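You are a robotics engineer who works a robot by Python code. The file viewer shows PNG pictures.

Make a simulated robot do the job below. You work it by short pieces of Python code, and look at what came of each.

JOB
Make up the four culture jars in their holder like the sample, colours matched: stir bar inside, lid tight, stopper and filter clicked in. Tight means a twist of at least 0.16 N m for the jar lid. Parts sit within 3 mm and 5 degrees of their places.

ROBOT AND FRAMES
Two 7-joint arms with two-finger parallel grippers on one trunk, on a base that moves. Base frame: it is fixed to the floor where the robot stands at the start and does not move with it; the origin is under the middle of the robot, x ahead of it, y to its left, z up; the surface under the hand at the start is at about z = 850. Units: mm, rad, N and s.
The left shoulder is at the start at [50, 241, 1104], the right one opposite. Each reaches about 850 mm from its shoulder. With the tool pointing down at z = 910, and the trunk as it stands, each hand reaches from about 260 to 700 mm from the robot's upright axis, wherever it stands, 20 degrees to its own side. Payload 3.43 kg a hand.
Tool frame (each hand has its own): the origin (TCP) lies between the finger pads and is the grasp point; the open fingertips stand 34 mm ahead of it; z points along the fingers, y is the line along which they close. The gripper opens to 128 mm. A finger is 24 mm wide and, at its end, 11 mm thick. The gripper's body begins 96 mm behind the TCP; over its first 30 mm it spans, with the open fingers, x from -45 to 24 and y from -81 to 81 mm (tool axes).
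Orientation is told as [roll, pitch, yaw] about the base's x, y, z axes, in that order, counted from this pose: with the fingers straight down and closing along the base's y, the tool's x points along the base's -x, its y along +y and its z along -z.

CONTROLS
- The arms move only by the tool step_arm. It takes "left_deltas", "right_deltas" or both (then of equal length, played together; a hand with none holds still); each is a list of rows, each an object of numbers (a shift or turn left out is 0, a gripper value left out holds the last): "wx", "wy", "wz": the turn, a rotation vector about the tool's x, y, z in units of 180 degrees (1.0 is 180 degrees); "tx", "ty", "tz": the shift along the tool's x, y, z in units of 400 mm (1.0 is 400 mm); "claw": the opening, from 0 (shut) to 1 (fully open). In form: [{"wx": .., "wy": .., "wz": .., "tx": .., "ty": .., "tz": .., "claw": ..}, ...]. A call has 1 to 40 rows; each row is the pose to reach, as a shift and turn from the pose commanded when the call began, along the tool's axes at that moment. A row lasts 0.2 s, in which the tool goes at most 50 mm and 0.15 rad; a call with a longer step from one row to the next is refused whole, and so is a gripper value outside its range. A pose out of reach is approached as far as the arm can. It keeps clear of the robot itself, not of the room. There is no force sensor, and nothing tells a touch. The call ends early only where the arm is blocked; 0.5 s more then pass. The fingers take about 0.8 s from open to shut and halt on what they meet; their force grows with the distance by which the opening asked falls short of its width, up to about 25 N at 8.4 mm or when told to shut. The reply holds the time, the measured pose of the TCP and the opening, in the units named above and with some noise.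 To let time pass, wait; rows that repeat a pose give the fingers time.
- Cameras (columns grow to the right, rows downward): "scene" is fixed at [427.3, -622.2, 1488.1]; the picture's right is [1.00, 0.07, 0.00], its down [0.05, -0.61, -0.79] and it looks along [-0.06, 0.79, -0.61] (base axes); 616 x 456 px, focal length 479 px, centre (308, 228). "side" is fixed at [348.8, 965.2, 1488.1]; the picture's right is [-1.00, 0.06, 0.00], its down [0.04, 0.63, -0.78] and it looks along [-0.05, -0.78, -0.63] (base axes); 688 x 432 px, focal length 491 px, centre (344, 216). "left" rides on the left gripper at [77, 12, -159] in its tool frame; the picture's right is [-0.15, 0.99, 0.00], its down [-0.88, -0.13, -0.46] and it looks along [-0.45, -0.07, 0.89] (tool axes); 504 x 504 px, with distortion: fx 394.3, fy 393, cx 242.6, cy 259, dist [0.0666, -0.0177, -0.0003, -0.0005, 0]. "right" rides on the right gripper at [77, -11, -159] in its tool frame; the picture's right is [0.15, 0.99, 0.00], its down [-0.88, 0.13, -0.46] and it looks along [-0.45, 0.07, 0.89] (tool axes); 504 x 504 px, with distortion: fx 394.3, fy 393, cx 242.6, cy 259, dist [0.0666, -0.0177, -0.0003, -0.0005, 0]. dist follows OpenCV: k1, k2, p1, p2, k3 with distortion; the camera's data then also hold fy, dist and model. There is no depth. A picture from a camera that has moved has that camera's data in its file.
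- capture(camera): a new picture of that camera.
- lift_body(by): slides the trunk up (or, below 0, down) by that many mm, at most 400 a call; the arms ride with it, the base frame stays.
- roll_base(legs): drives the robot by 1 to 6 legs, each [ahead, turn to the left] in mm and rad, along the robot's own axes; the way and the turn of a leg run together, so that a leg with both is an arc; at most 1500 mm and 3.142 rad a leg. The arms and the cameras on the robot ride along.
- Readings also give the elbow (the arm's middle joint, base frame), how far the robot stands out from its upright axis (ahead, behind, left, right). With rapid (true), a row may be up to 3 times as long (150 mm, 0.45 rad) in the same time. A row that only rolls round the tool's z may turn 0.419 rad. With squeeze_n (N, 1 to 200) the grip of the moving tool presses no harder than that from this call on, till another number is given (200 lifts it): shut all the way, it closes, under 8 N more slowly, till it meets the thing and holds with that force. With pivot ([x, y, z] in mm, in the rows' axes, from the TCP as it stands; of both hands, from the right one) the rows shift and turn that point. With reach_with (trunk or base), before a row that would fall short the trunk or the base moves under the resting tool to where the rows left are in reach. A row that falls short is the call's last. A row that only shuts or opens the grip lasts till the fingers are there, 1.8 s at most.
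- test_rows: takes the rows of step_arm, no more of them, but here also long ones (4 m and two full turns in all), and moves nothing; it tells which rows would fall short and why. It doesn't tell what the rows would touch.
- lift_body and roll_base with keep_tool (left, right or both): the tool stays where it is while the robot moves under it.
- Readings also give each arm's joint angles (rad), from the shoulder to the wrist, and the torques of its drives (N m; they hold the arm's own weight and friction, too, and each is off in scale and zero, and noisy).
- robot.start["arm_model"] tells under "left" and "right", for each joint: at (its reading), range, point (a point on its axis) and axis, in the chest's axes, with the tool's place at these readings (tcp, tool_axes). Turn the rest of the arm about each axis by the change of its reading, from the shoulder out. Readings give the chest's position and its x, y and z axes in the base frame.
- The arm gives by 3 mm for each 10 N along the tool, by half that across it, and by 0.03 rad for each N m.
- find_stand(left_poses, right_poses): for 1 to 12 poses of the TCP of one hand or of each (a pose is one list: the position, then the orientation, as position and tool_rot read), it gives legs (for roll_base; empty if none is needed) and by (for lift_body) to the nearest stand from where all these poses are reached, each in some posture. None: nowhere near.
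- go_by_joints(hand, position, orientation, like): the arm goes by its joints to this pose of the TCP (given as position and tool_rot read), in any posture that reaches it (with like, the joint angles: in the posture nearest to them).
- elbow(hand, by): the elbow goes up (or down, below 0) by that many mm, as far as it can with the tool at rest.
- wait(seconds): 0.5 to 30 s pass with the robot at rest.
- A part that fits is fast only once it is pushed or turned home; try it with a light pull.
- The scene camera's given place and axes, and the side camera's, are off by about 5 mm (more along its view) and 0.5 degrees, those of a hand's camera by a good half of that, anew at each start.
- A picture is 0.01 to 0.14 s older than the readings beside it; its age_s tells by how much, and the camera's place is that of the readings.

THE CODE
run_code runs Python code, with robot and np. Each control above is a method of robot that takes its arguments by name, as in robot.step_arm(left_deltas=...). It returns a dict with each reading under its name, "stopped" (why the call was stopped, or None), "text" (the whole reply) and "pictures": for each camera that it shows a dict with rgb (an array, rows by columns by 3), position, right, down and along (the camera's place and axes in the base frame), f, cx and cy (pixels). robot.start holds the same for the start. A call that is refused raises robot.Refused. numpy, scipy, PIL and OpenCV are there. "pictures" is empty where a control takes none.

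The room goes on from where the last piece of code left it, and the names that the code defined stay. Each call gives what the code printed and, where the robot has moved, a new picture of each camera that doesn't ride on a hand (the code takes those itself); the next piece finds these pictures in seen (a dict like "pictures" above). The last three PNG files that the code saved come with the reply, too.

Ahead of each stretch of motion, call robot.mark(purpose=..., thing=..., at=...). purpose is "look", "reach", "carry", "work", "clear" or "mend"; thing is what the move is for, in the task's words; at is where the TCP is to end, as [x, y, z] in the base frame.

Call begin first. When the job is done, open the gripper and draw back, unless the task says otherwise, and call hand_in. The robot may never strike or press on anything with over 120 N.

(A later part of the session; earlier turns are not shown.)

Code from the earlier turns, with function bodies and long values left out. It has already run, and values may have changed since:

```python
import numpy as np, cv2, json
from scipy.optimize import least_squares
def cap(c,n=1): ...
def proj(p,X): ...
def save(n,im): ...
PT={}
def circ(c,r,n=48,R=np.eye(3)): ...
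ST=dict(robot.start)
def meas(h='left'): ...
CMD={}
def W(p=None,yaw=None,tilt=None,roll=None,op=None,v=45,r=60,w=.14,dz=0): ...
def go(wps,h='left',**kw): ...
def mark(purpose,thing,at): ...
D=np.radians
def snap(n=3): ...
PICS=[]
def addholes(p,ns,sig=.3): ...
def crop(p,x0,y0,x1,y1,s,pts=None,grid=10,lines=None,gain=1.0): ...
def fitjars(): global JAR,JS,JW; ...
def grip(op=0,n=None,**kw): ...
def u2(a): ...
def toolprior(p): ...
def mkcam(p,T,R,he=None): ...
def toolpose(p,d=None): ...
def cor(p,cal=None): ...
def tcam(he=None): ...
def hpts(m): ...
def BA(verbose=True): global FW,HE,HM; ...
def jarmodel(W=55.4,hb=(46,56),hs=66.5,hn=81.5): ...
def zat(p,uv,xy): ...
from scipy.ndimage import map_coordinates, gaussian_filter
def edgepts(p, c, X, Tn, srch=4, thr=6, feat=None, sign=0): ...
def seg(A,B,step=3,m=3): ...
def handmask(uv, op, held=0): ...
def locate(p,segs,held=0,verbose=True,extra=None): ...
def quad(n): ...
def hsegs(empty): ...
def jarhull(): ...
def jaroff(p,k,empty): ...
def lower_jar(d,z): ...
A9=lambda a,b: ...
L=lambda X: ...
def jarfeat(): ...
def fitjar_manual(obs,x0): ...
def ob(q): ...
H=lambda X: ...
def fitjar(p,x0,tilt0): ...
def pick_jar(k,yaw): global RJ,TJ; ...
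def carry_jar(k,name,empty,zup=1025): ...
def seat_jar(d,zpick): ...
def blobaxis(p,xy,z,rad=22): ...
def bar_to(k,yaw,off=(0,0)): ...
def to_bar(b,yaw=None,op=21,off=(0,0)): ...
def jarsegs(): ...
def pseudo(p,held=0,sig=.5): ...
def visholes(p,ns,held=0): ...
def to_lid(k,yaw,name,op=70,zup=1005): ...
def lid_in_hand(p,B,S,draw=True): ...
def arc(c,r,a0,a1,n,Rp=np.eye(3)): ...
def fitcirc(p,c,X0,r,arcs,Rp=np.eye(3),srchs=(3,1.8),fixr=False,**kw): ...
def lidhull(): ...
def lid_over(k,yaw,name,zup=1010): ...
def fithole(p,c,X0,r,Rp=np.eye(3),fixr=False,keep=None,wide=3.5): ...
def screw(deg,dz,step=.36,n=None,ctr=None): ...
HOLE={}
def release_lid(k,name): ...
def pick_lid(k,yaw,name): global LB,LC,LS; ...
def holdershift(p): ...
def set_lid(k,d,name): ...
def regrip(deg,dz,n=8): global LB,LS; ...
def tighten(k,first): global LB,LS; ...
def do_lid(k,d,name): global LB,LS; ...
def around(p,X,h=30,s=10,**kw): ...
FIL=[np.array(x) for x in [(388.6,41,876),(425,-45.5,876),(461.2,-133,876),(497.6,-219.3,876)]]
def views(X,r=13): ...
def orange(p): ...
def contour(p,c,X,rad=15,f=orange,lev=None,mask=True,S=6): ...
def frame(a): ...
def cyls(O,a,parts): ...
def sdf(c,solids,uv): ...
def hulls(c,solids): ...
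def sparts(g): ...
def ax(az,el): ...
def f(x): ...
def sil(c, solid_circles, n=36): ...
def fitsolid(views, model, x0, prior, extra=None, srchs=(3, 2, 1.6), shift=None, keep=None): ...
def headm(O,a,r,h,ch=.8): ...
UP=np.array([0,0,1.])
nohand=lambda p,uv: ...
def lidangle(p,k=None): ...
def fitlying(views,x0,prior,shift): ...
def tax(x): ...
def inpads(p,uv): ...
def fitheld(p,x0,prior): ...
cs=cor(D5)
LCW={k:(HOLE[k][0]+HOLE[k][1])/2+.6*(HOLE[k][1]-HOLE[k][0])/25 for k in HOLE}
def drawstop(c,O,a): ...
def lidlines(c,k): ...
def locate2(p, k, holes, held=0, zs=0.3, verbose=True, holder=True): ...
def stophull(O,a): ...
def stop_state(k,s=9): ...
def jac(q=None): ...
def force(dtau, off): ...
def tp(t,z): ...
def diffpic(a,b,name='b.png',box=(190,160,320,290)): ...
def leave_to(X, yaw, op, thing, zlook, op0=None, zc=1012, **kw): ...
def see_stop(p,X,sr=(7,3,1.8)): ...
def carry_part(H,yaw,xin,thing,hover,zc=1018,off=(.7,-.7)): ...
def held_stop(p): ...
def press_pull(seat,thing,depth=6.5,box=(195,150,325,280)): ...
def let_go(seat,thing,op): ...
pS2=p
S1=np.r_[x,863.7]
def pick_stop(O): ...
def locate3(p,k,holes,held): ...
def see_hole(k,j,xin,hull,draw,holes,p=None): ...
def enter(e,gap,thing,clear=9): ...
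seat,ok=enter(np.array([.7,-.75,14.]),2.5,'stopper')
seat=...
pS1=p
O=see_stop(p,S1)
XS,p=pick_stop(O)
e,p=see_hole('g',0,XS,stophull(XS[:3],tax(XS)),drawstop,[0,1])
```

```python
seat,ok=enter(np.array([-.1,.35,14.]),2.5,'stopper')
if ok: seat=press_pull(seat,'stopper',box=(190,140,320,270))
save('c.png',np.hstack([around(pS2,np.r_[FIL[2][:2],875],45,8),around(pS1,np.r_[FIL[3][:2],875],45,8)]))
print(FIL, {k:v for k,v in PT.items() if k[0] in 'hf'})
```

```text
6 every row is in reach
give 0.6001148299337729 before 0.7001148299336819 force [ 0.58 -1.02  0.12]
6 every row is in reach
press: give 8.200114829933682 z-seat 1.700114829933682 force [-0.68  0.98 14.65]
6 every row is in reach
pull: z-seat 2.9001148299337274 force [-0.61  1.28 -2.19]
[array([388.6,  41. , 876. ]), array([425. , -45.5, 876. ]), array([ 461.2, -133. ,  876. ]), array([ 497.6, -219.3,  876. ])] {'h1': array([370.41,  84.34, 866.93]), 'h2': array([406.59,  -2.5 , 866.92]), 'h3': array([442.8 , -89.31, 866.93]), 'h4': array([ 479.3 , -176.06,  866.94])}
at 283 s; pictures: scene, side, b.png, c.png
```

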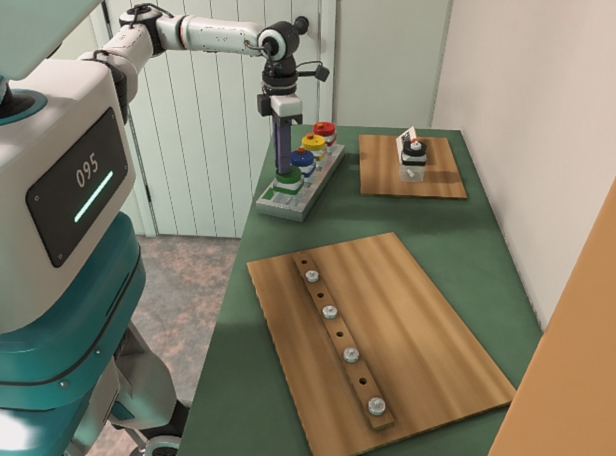

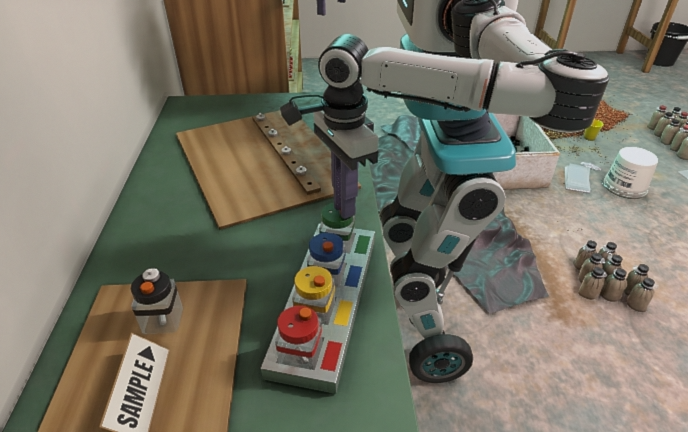

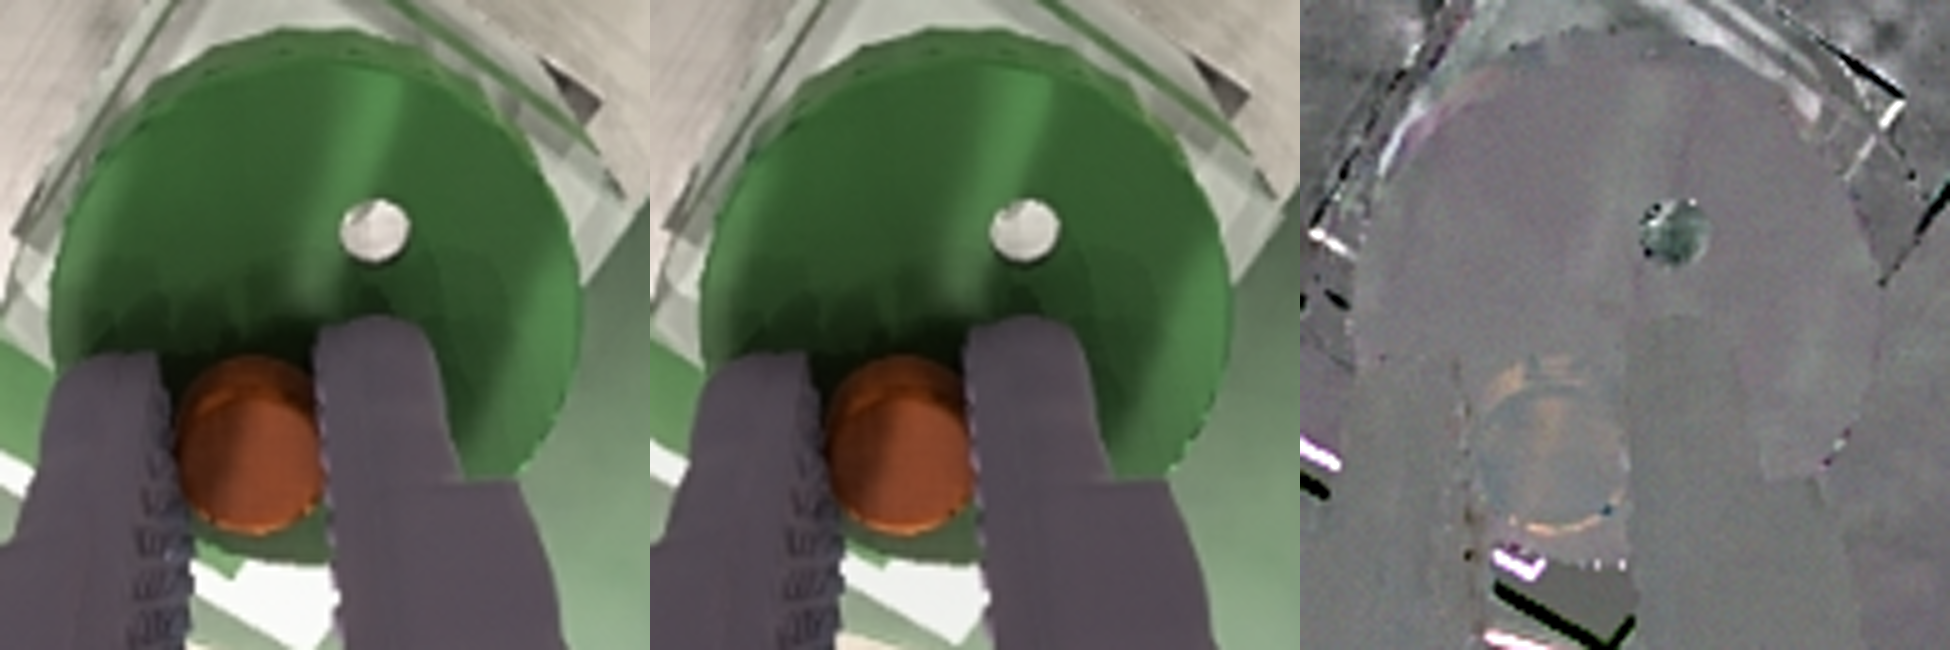

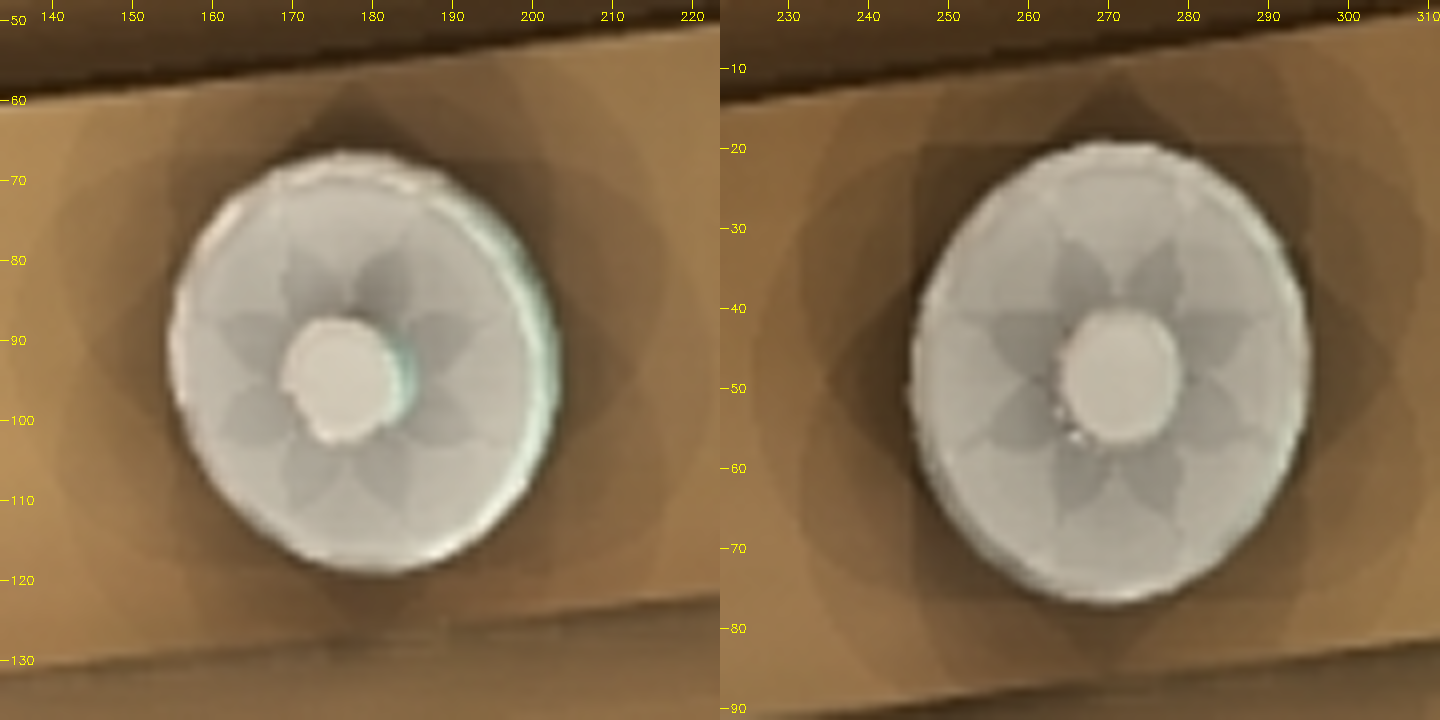

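```python
out=[]
for j in range(4):
    X=np.r_[FIL[j][:2],872]
    for i,p in enumerate(PICS):
        c=cor(p); d=X-c['position']; dist=np.linalg.norm(d)
        if d@c['along']<=0: continue
        u=proj(c,X)[0]
        if 25<u[0]<480 and 25<u[1]<330 and dist<420 and not handmask(u[None],p['open'],0)[0]:
            out.append((j,i,round(dist),round(np.degrees(np.arccos(-d[2]/dist)))))
print(out)
sel=sorted(out,key=lambda o:-o[3]/o[2])[:8]
ims=[around(PICS[i],np.r_[FIL[j][:2],874],30,8) for j,i,_,_ in sel]
print(sel)
save('a.png',np.vstack([np.hstack(ims[:4]),np.hstack(ims[4:8])]))
```

```text
[(0, 8, 270, 38), (0, 34, 209, 31), (0, 35, 210, 31), (1, 8, 236, 25), (1, 9, 236, 25), (1, 75, 219, 33), (2, 18, 239, 26), (2, 19, 240, 26), (2, 57, 259, 46), (2, 92, 215, 9), (2, 93, 193, 10), (2, 98, 227, 21), (2, 99, 205, 23), (3, 25, 196, 22), (3, 92, 222, 17), (3, 93, 200, 19), (3, 98, 213, 3), (3, 99, 190, 4)]
[(2, 57, 259, 46), (1, 75, 219, 33), (0, 34, 209, 31), (0, 35, 210, 31), (0, 8, 270, 38), (3, 25, 196, 22), (2, 99, 205, 23), (2, 18, 239, 26)]
at 283 s; pictures: a.png
```

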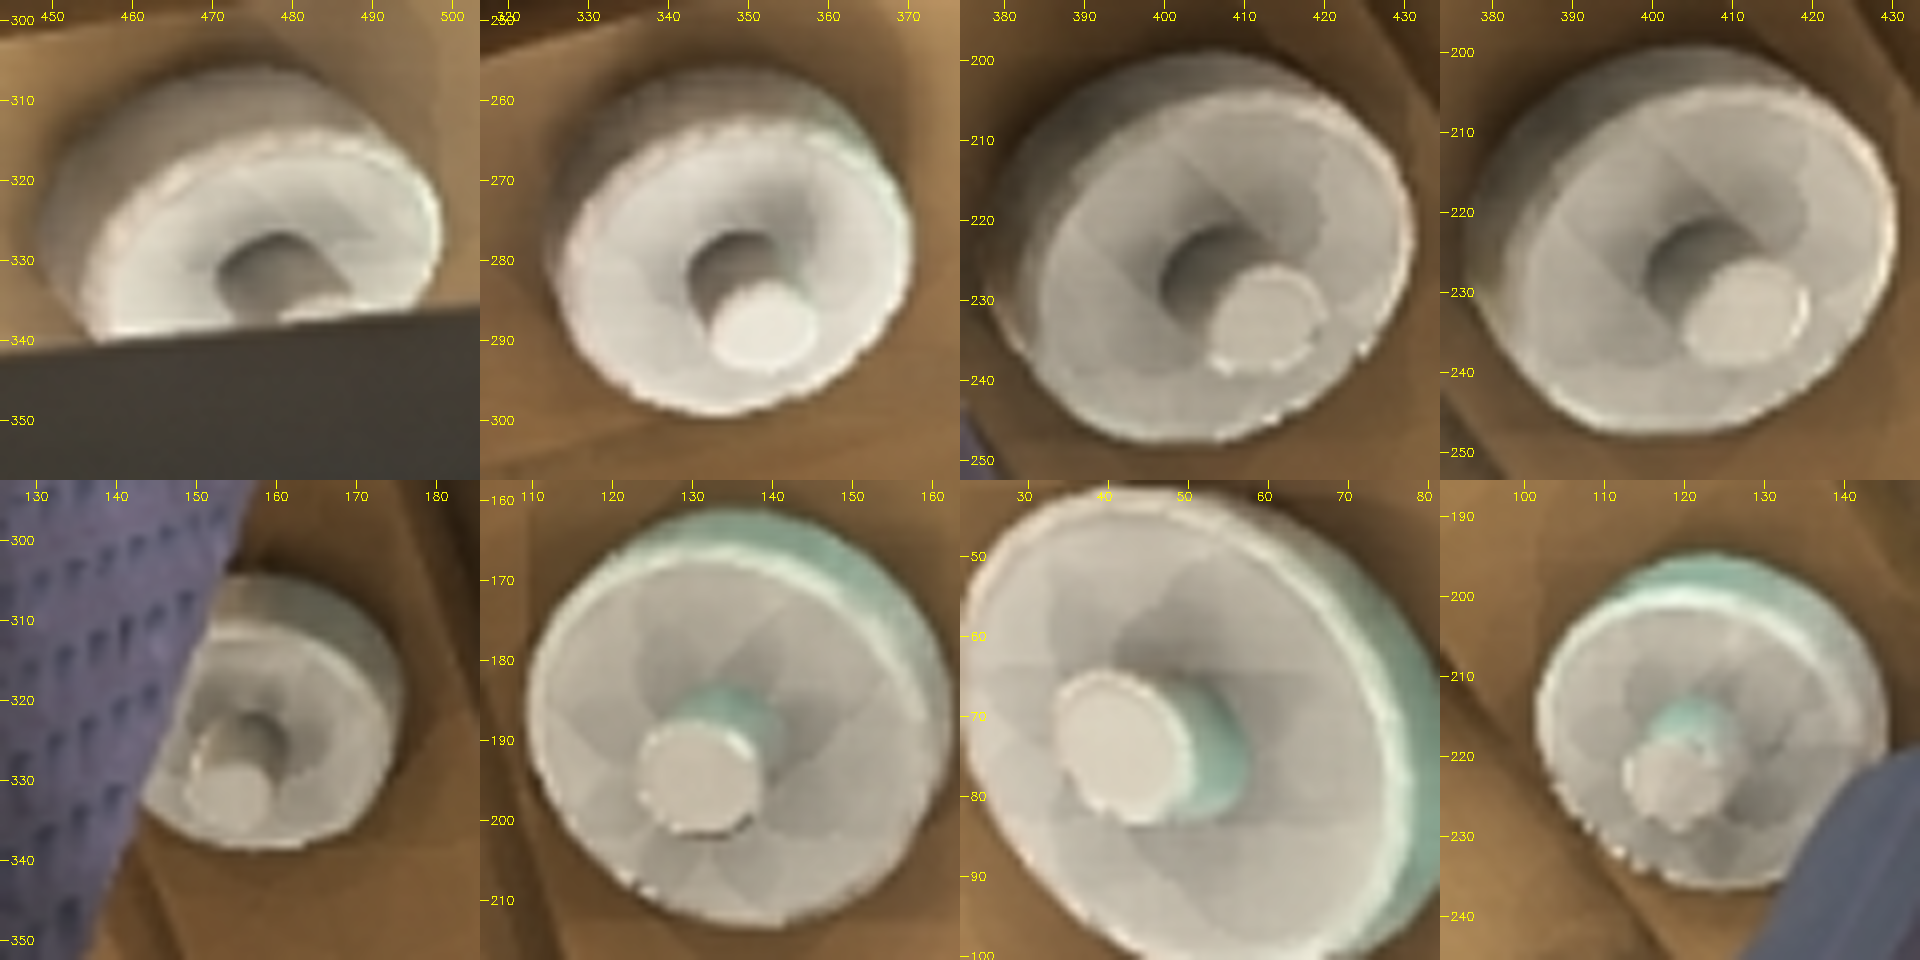

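```python
for j,idx in [(2,[92,93,98,99]),(3,[25,92,93,98,99]),(1,[75]),(0,[35])]:
    V=[(PICS[i],cor(PICS[i])) for i in idx]
    pri=[3,3,2,1,2] if len(idx)>1 else [3,3,.01,1,2]
    x,sh,ms,e_=fitsolid(V,lambda x:headm(x[:3],UP,x[3],x[4]),np.r_[FIL[j][:2],867,11.3,9],np.array(pri,float),srchs=(4,2.5,1.8),shift=1.2)
    print(j,x,sh.round(1).tolist(),e_)
    if j==3:
        save('a.png',np.hstack([around(p,x[:3]+[0,0,6],36,6,pts=m,lines=[proj(c,circ(o,r,36,Rp))+s for o,r,Rp in headm(x[:3],UP,x[3],x[4])[1:3]]+[proj(c,circ(x[:3]+[0,0,x[4]+7],3.2))+s]) for (p,c),m,s in zip(V[:4],ms,sh)]))
```

```text
2 [ 460.47 -132.18  867.66   11.4     8.12] [[1.3, -1.0], [-0.6, 0.6], [-0.5, 0.0], [0.5, 0.4]] 0.11678470257544056
3 [ 497.28 -220.45  868.19   11.76    1.73] [[-0.7, 0.3], [1.8, -0.4], [-0.4, 1.6], [1.3, -0.4], [-0.9, 0.2]] 0.10017974623497261
1 [423.94 -45.73 867.    11.39   8.68] [[0.1, 0.1]] 0.07728101810832516
0 [388.61  39.95 867.    11.44   8.67] [[-0.2, -0.0]] 0.08510110049211725
at 283 s; pictures: a.png
```

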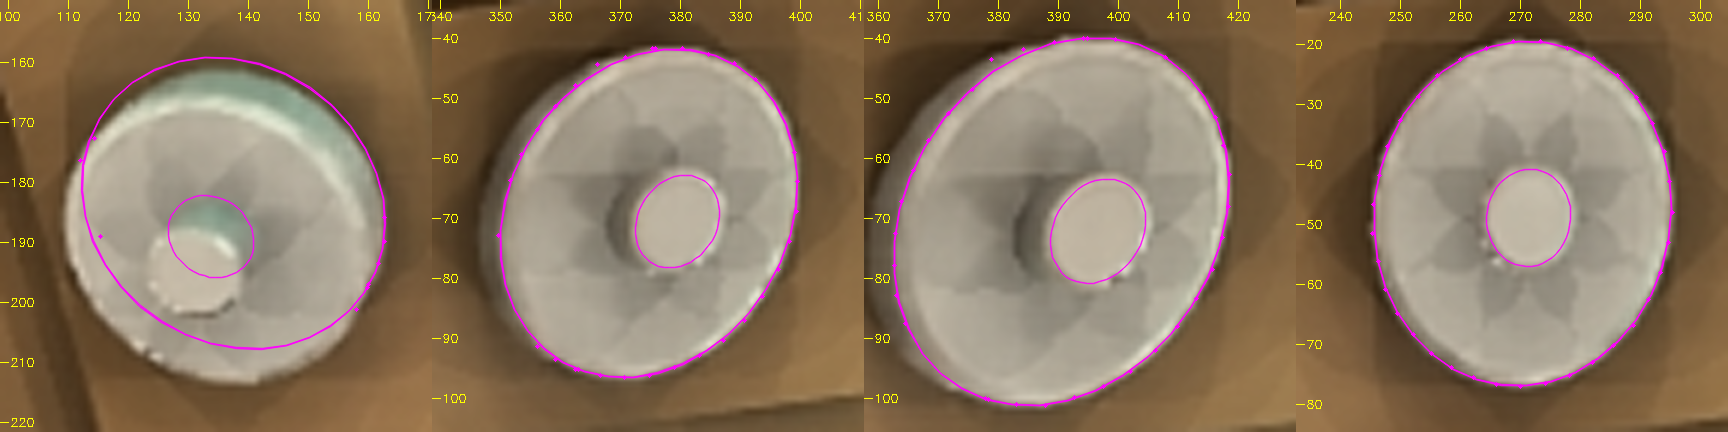

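```python
seat[2]=982.4
let_go(seat,'stopper',32)
FR,FH,FZ,FT=11.4,8.7,867.2,37.7
FX=[np.array(a) for a in [(388.6,40.5,FZ),(424.7,-45.8,FZ),(460.9,-132.7,FZ),(497.3,-219.5,FZ)]]
YF=dict(g=D(170),b=D(106),y=D(135),r=D(210))
def drawfil(c,O,a): return [proj(c,circ(o,r,36,Rp)) for o,r,Rp in headm(O,a,FR,FH)[1:3]+[(O+(FH+7)*a,3.2,frame(a))]]
def filhull(O,a): return np.vstack(cyls(O,a,[[(0,11.7),(9,11.7)],[(9,3.5),(16,3.5)]]))
def see_fil(p,X,sr=(5,2.5,1.6)):
    c=cor(p)
    x,sh,ms,e=fitsolid([(p,c)],lambda x:headm(np.r_[x,FZ],UP,FR,FH),np.array(X[:2]),np.array([3,3.]),keep=lambda p,uv:~inpads(p,uv),srchs=sr)
    O=np.r_[x,FZ]; T,R=toolpose(p); print('filter',O,'res',e,len(ms[0]),'tool-cmd',T-p['cmd'][:3])
    save('a.png',around(p,O+[0,0,4],40,11,pts=ms[0],lines=drawfil(c,O,UP)))
    return O-(T-p['cmd'][:3])
leave_to(FX[0],YF['g'],38,'filter',930)
p=snap(4); save('b.png',p['rgb'])
O=see_fil(p,FX[0])
```

```text
3 every row is in reach
11 every row is in reach
t 286.7 pos [388.5  40.6 931.2] err [-0.1  0.1  1.2] roterr [-0.0036, 0.0027, 0.0029] open 37.6 stopped None
  q [1.314, 0.911, -1.368, 2.08, -1.707, 1.642, 0.97] tau [10.03, 1.38, 7.15, 1.68, -0.09, -0.11, -0.07] elbow [247.0, 307.0, 1146.2] chest [-0.4, -168.8, 1194.6]
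filter [387.21  40.5  867.2 ] res 0.09601220315744571 38 tool-cmd [-0.7  -0.05  1.39]
at 287 s; pictures: scene, side, b.png, a.png
```

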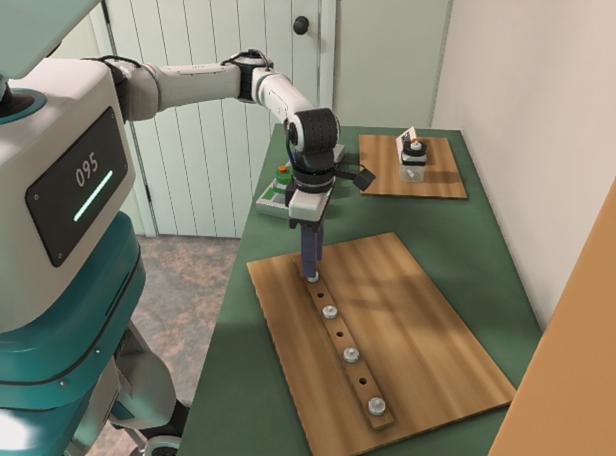

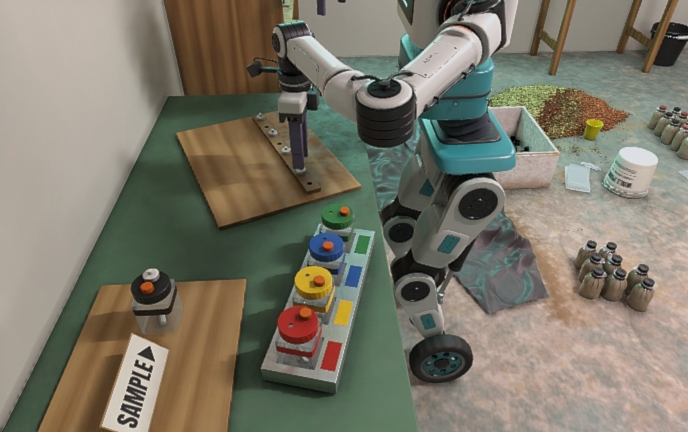

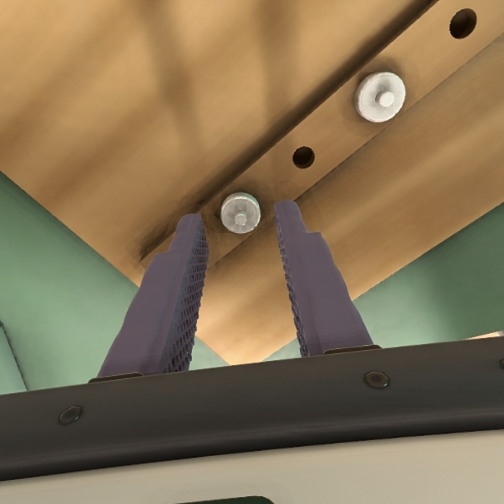

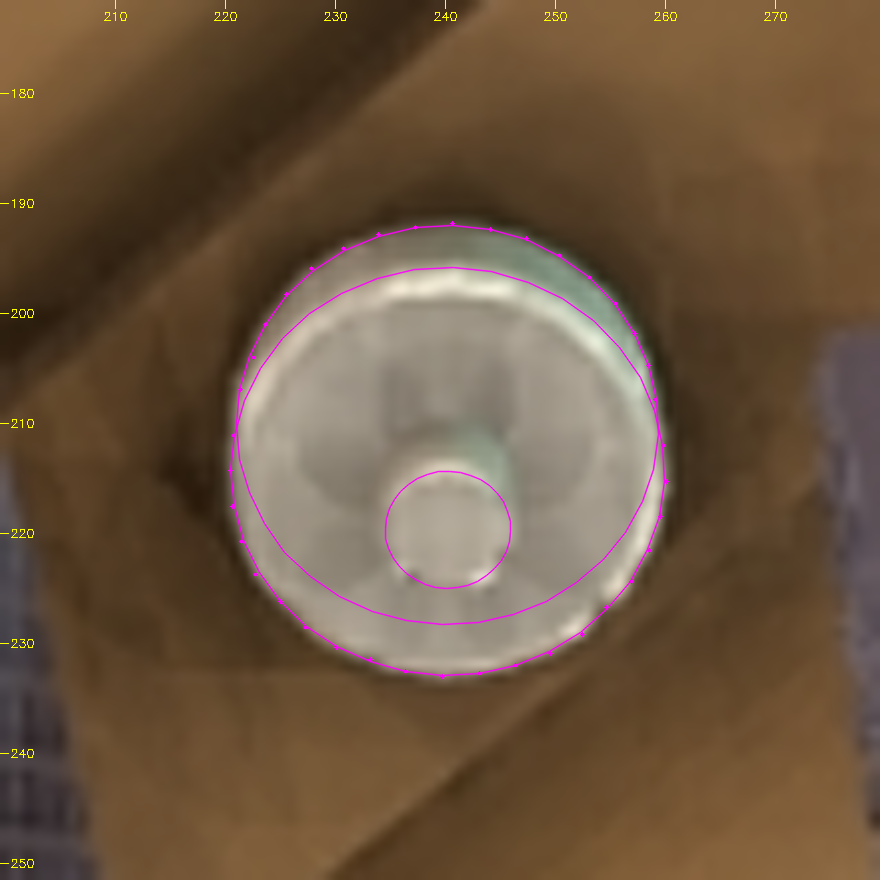

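```python
def held_fil(p):
    x,sh,ms,e=fitsolid([(p,tcam())],lambda x:headm(np.r_[x,FT],np.array([0,0,-1.]),FR,FH),np.zeros(2),np.array([2,.4]),keep=lambda p,uv:~inpads(p,uv),srchs=(3,1.8,1.5))
    print('in hand',x,e,len(ms[0])); return np.r_[x,FT,np.pi/2,0]
def pick_fil(O):
    tgt=np.array([O[0],O[1],FZ+FT]); mark('reach','filter',tgt)
    go([W(tgt,op=30,v=10)],quiet=True)
    grip(0,n=25)
    p=snap(3); x=held_fil(p)
    assert 20<ST['left_opening']<23.5
    return x,p
XF,p=pick_fil(O)
save('b.png',around(p,toolpose(p)[0]+toolpose(p)[1]@XF[:3],40,10,lines=drawfil(tcam(),XF[:3],tax(XF))))
carry_part(HOLE['g'][1],YF['g'],XF,'filter',28,zc=1025,off=(.2,-.8))
p=snap(4); X2=held_fil(p)
e,p=see_hole('g',1,XF,filhull(XF[:3],tax(XF)),drawfil,[1],p)
Dn=cap('side',8); u=proj(cs,HOLE['g'][1]+[0,0,15])[0].astype(int); Sn=cap('scene',8); v=proj(cor(Sn),HOLE['g'][1]+[0,0,15])[0].astype(int)
save('c.png',np.hstack([crop(Dn,u[0]-22,u[1]-22,u[0]+22,u[1]+22,16),crop(Sn,v[0]-22,v[1]-22,v[0]+22,v[1]+22,16)]))
```

```text
5 every row is in reach
t 288.7 pos [388.   41.4 905.6] err [0.08 0.84 0.7 ] roterr [-0.0039, 0.0007, 0.0009] open 21.1 stopped None
  q [1.265, 0.909, -1.396, 2.072, -1.766, 1.595, 0.963] tau [10.54, 1.06, 6.89, 1.61, -0.03, 0.03, -0.04] elbow [243.5, 304.7, 1138.0] chest [-0.4, -168.8, 1194.6]
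in hand [0.19 0.03] 0.1191848680683118 24
11 every row is in reach
t 291.2 pos [ 330.8  285.9 1007.7] err [-0.46 -0.02 -1.3 ] roterr [-0.0036, 0.0027, 0.0009] open 21.1 stopped None
  q [1.335, 1.627, -1.18, 2.021, -1.487, 1.703, 0.223] tau [4.82, 2.41, 6.85, 0.43, -0.09, -0.08, 0.0] elbow [48.1, 384.9, 1204.2] chest [-0.4, -168.8, 1194.6]
in hand [0.21 0.06] 0.09680399358390637 22
locate3 n 24 res 0.0669258115028933
O-hole [ 1.08 -0.53 28.  ] tool-cmd [0.95 0.37 0.  ]
at 291 s; pictures: scene, side, b.png, a.png, c.png
```

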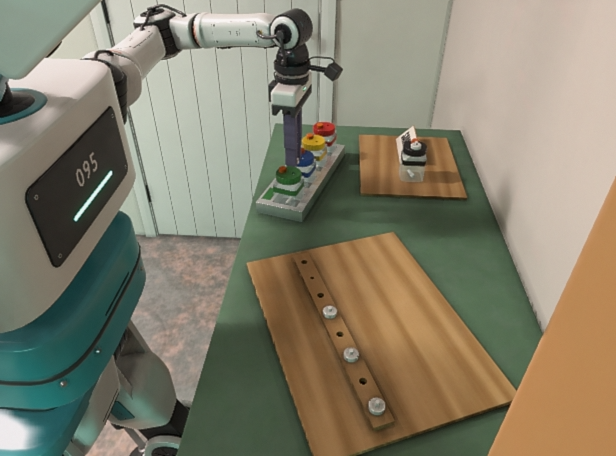

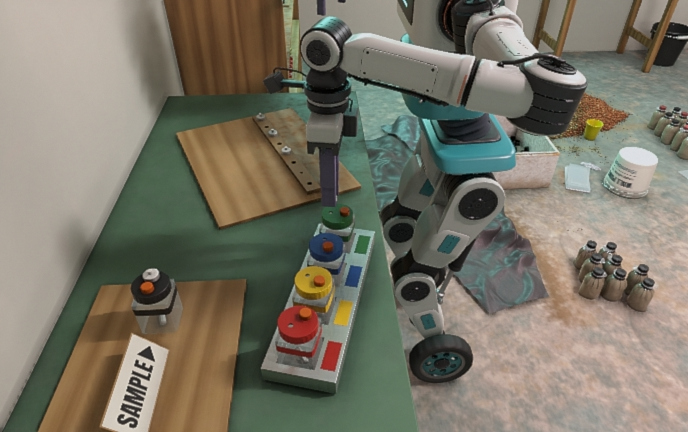

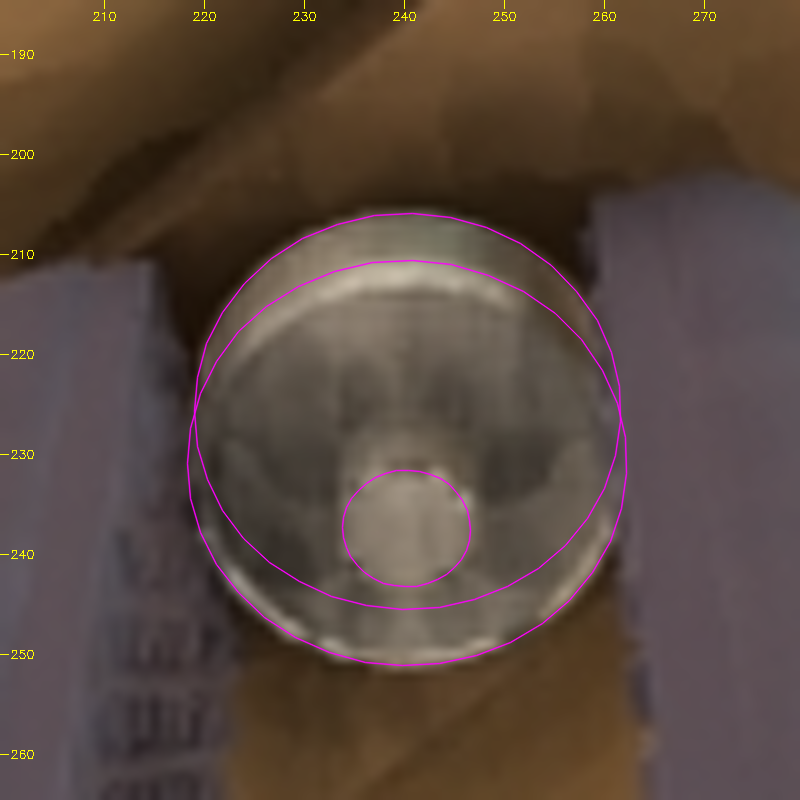

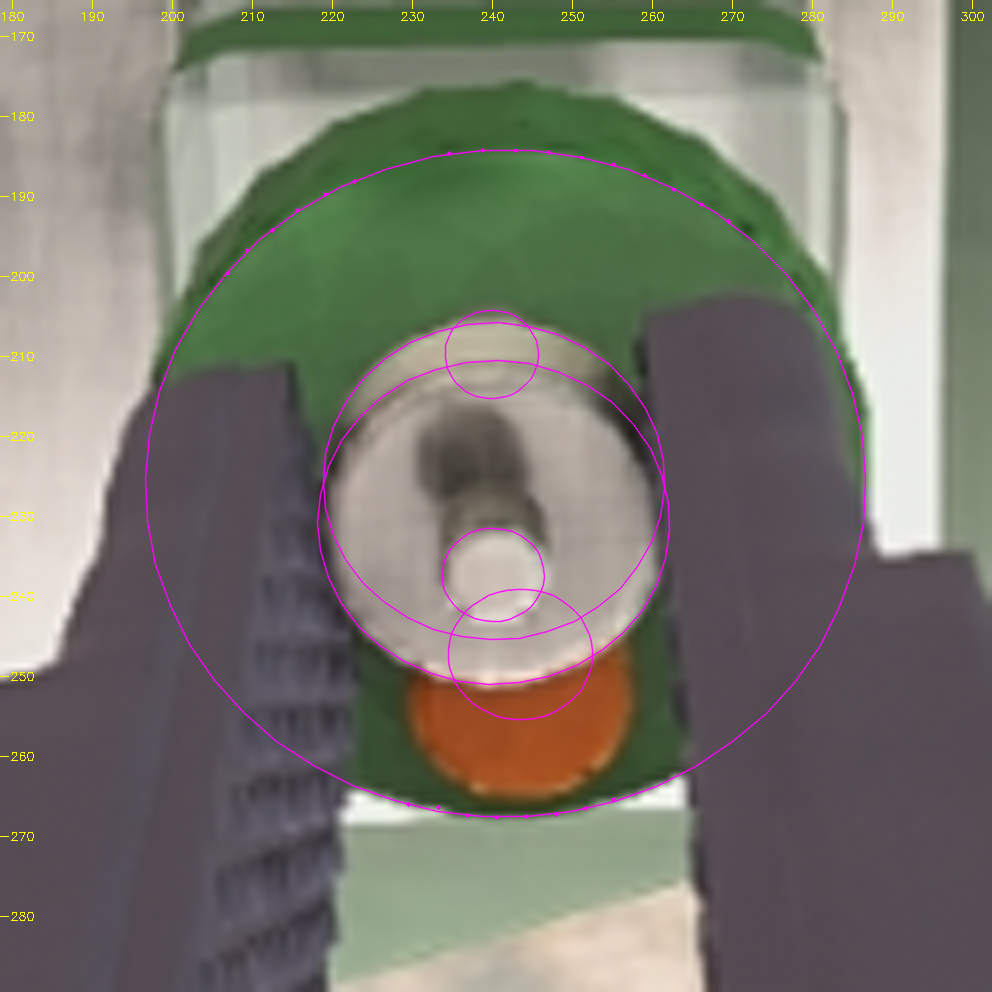

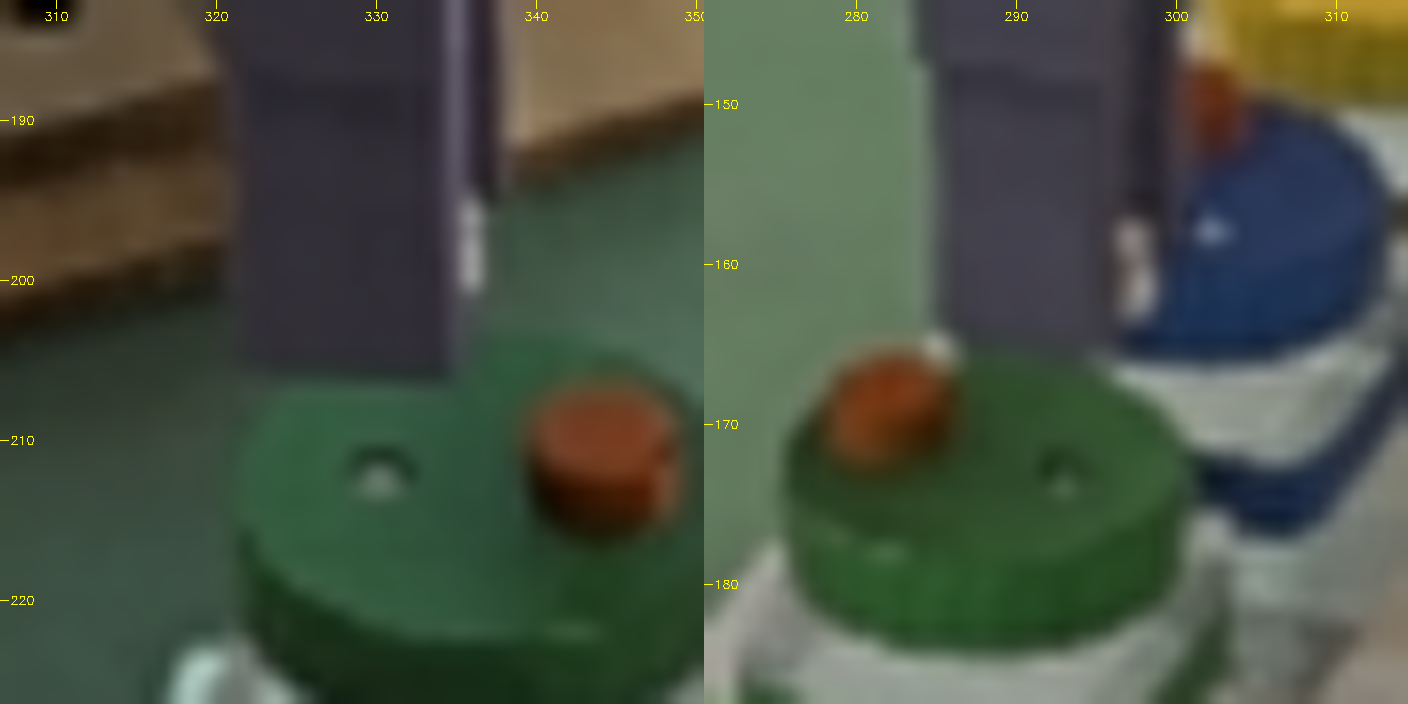

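```python
def zoomhole(p,k,name='b.png'):
    c=cor(p); L=[proj(c,circ(HOLE[k][1],3.47))]+drawstop(c,HOLE[k][0],UP)[:2]
    save(name,np.hstack([crop(p,205,190,275,270,11,gain=1.5),crop(p,205,190,275,270,11,gain=1.5,lines=L)]))
zoomhole(p,'g')
```

```text
at 291 s; pictures: b.png
```

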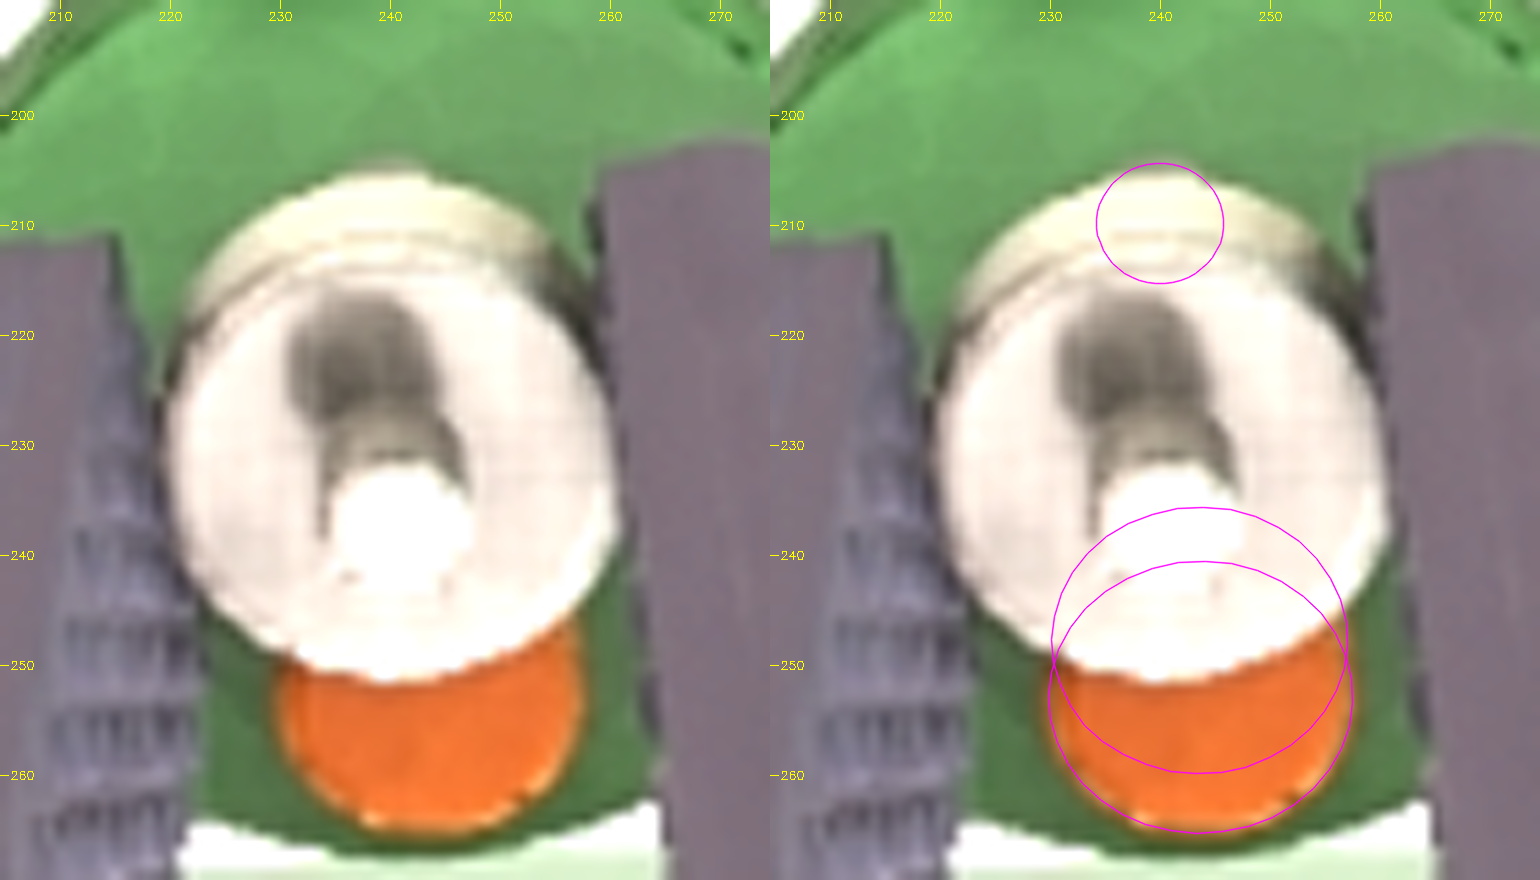

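```python
def enter(e,gap,thing,clear=9):
    c=CMD['left'][:3].copy(); seat=c-e
    mark('carry',thing,seat+[0,0,gap])
    t0=np.array(ST['left_joint torques']); z0=meas()[0][2]-c[2]
    go([W(seat+[0,0,clear],r=3,v=7),W(seat+[0,0,gap],v=3)],quiet=True)
    g=meas()[0][2]-CMD['left'][2]; F=force(np.array(ST['left_joint torques'])-t0,np.array([0,0,-34.]))[0]
    print('give',g,'before',z0,'force',F)
    return seat,(g<1.8 and F[2]<3.5)
seat,ok=enter(np.array([.95,-.5,28.]),3,'filter',clear=13)
if ok: seat=press_pull(seat,'filter',box=(175,170,305,300))
else:
    e,p=see_hole('g',1,XF,filhull(XF[:3],tax(XF)),drawfil,[])
```

```text
8 every row is in reach
give 0.7000482846285649 before -1.299951715371435 force [ 1.55 -0.39 -3.01]
6 every row is in reach
press: give 6.600048284628542 z-seat 0.1000482846285422 force [-0.89 -0.77 19.75]
5 every row is in reach
pull: z-seat 2.3999999999999773 force [-1.42 -0.16  1.1 ]
at 296 s; pictures: scene, side, b.png
```

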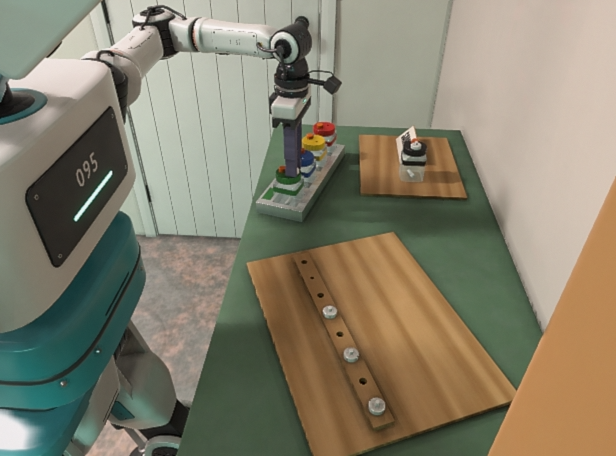

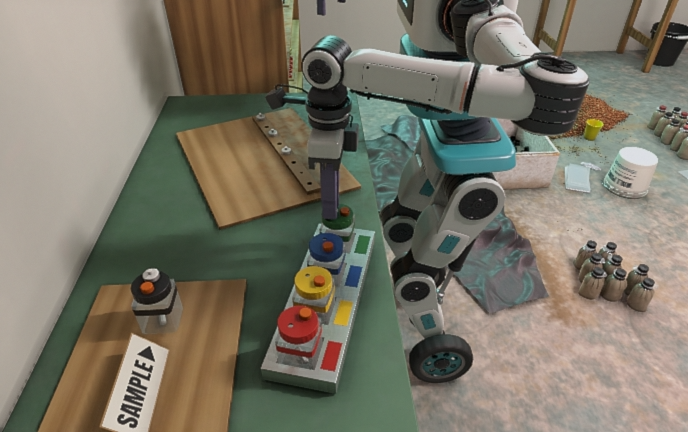

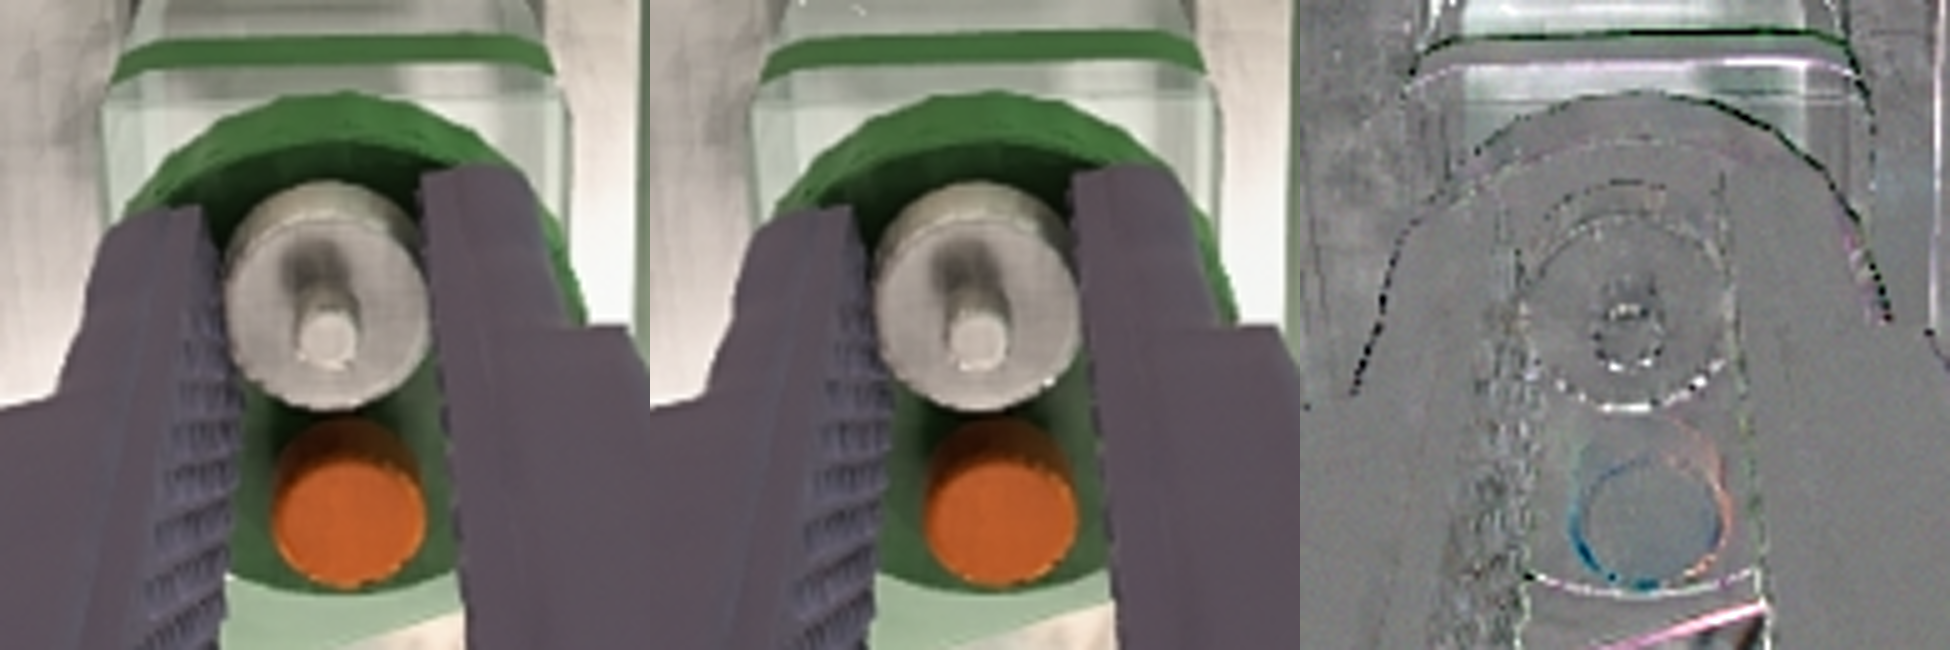

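```python
def shiftin(a,b,box):
    x0,y0,x1,y1=box; A=gaussian_filter(a['rgb'].astype(float),(.8,.8,0)); B=gaussian_filter(b['rgb'].astype(float),(.8,.8,0))
    yy,xx=np.mgrid[y0:y1,x0:x1]
    f=lambda d:np.concatenate([(map_coordinates(B[...,k],[yy+d[1],xx+d[0]],order=1)*d[2]-A[y0:y1,x0:x1,k]).ravel() for k in range(3)]+[d[:2]*3])
    return least_squares(f,[.01,.01,1],loss='soft_l1',f_scale=3).x[:2]
a,b=PICS[-2],PICS[-1]
for n,bx in dict(stopper=(228,256,262,290),filt=(226,205,256,254),lidedge=(222,184,262,201),band=(200,174,280,186),hold_bottom=(230,290,268,305)).items(): print(n,shiftin(a,b,bx))
d=np.clip((b['rgb'].astype(float)-a['rgb'])*3+128,0,255).astype(np.uint8)
save('a.png',cv2.resize(np.hstack([b['rgb'][:380],d[:380]]),None,fx=1.9,fy=1.9))
print(a['T'],b['T'],a['position'],b['position'])
# what a free filter would look like
c=cor(b); print('px for 2.4 mm:',proj(c,HOLE['g'][0]+[0,0,9-2.4])-proj(c,HOLE['g'][0]+[0,0,9]))
```

```text
stopper [ 0.34 -0.22]
filt [0.1  0.15]
lidedge [ 0.42 -0.32]
band [ 0.76 -0.61]
hold_bottom [-2.28 -1.16]
[329.7 286.  981.1] [330.9 287.3 983.5] [ 402.5  262.1 1142.8] [ 403.9  263.6 1143.3]
px for 2.4 mm: [[-0.05 -2.06]]
at 296 s; pictures: a.png
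```

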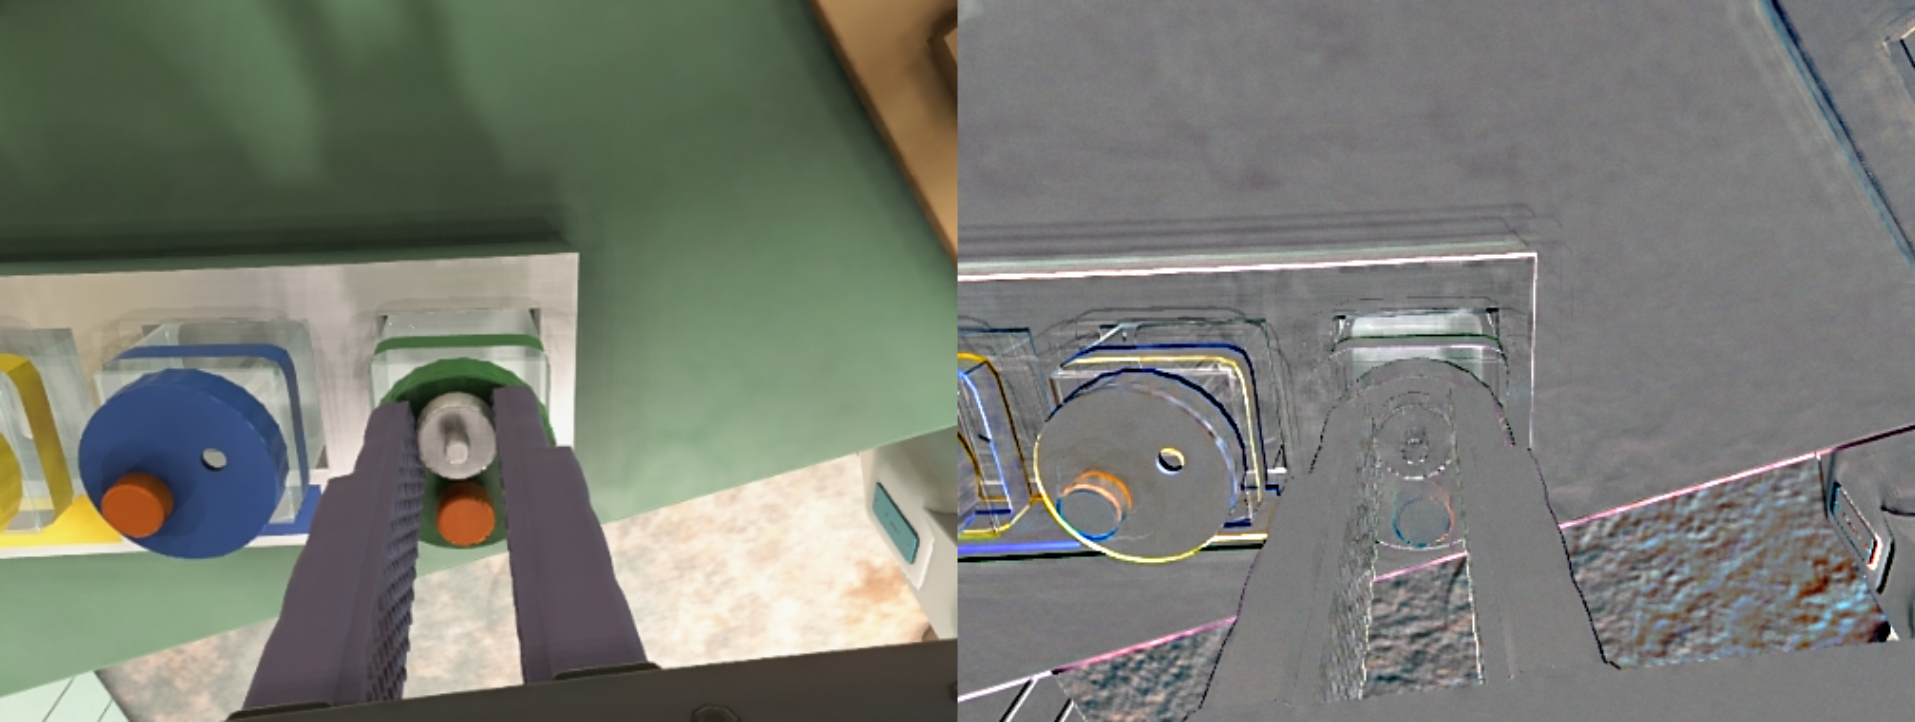

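```python
D2=cap('side',8); S2_=cap('scene',8)
def fixshift(k,D0,D1,S0,S1_):
    for nm,A,B,cc in (('side',D0,D1,cs),('scene',S0,S1_,cor(S0))):
        X=HOLE[k][0]+[0,0,5]; u=proj(cc,X)[0].round().astype(int); h=5 if nm=='side' else 4
        print(nm,'stopper',shiftin(A,B,(u[0]-h,u[1]-h,u[0]+h+1,u[1]+h+1)),'per mm up',(proj(cc,X+[0,0,1])-proj(cc,X))[0])
        X=LCW[k]+[0,0,-14]; X[:2]+=28*(cc['position']-X)[:2]/np.linalg.norm((cc['position']-X)[:2]); u=proj(cc,X)[0].round().astype(int)
        print(nm,'lid foot',shiftin(A,B,(u[0]-9,u[1]-3,u[0]+10,u[1]+5)))
fixshift('g',Dn,D2,Sn,S2_)
print('blue stopper in hand view',shiftin(a,b,(50,245,95,287)),'hole',shiftin(a,b,(102,232,124,252)))
u=proj(cs,LCW['g'])[0].astype(int)
save('a.png',np.hstack([crop(x,u[0]-22,u[1]-22,u[0]+22,u[1]+28,16) for x in (Dn,D2)]))
```

```text
side stopper [0.08 0.14] per mm up [-0.   -0.44]
side lid foot [0.06 0.05]
scene stopper [-0.86 -0.25] per mm up [-0.01 -0.4 ]
scene lid foot [-0.03 -0.39]
blue stopper in hand view [ 0.93 -1.62] hole [ 0.99 -1.7 ]
at 296 s; pictures: a.png
```

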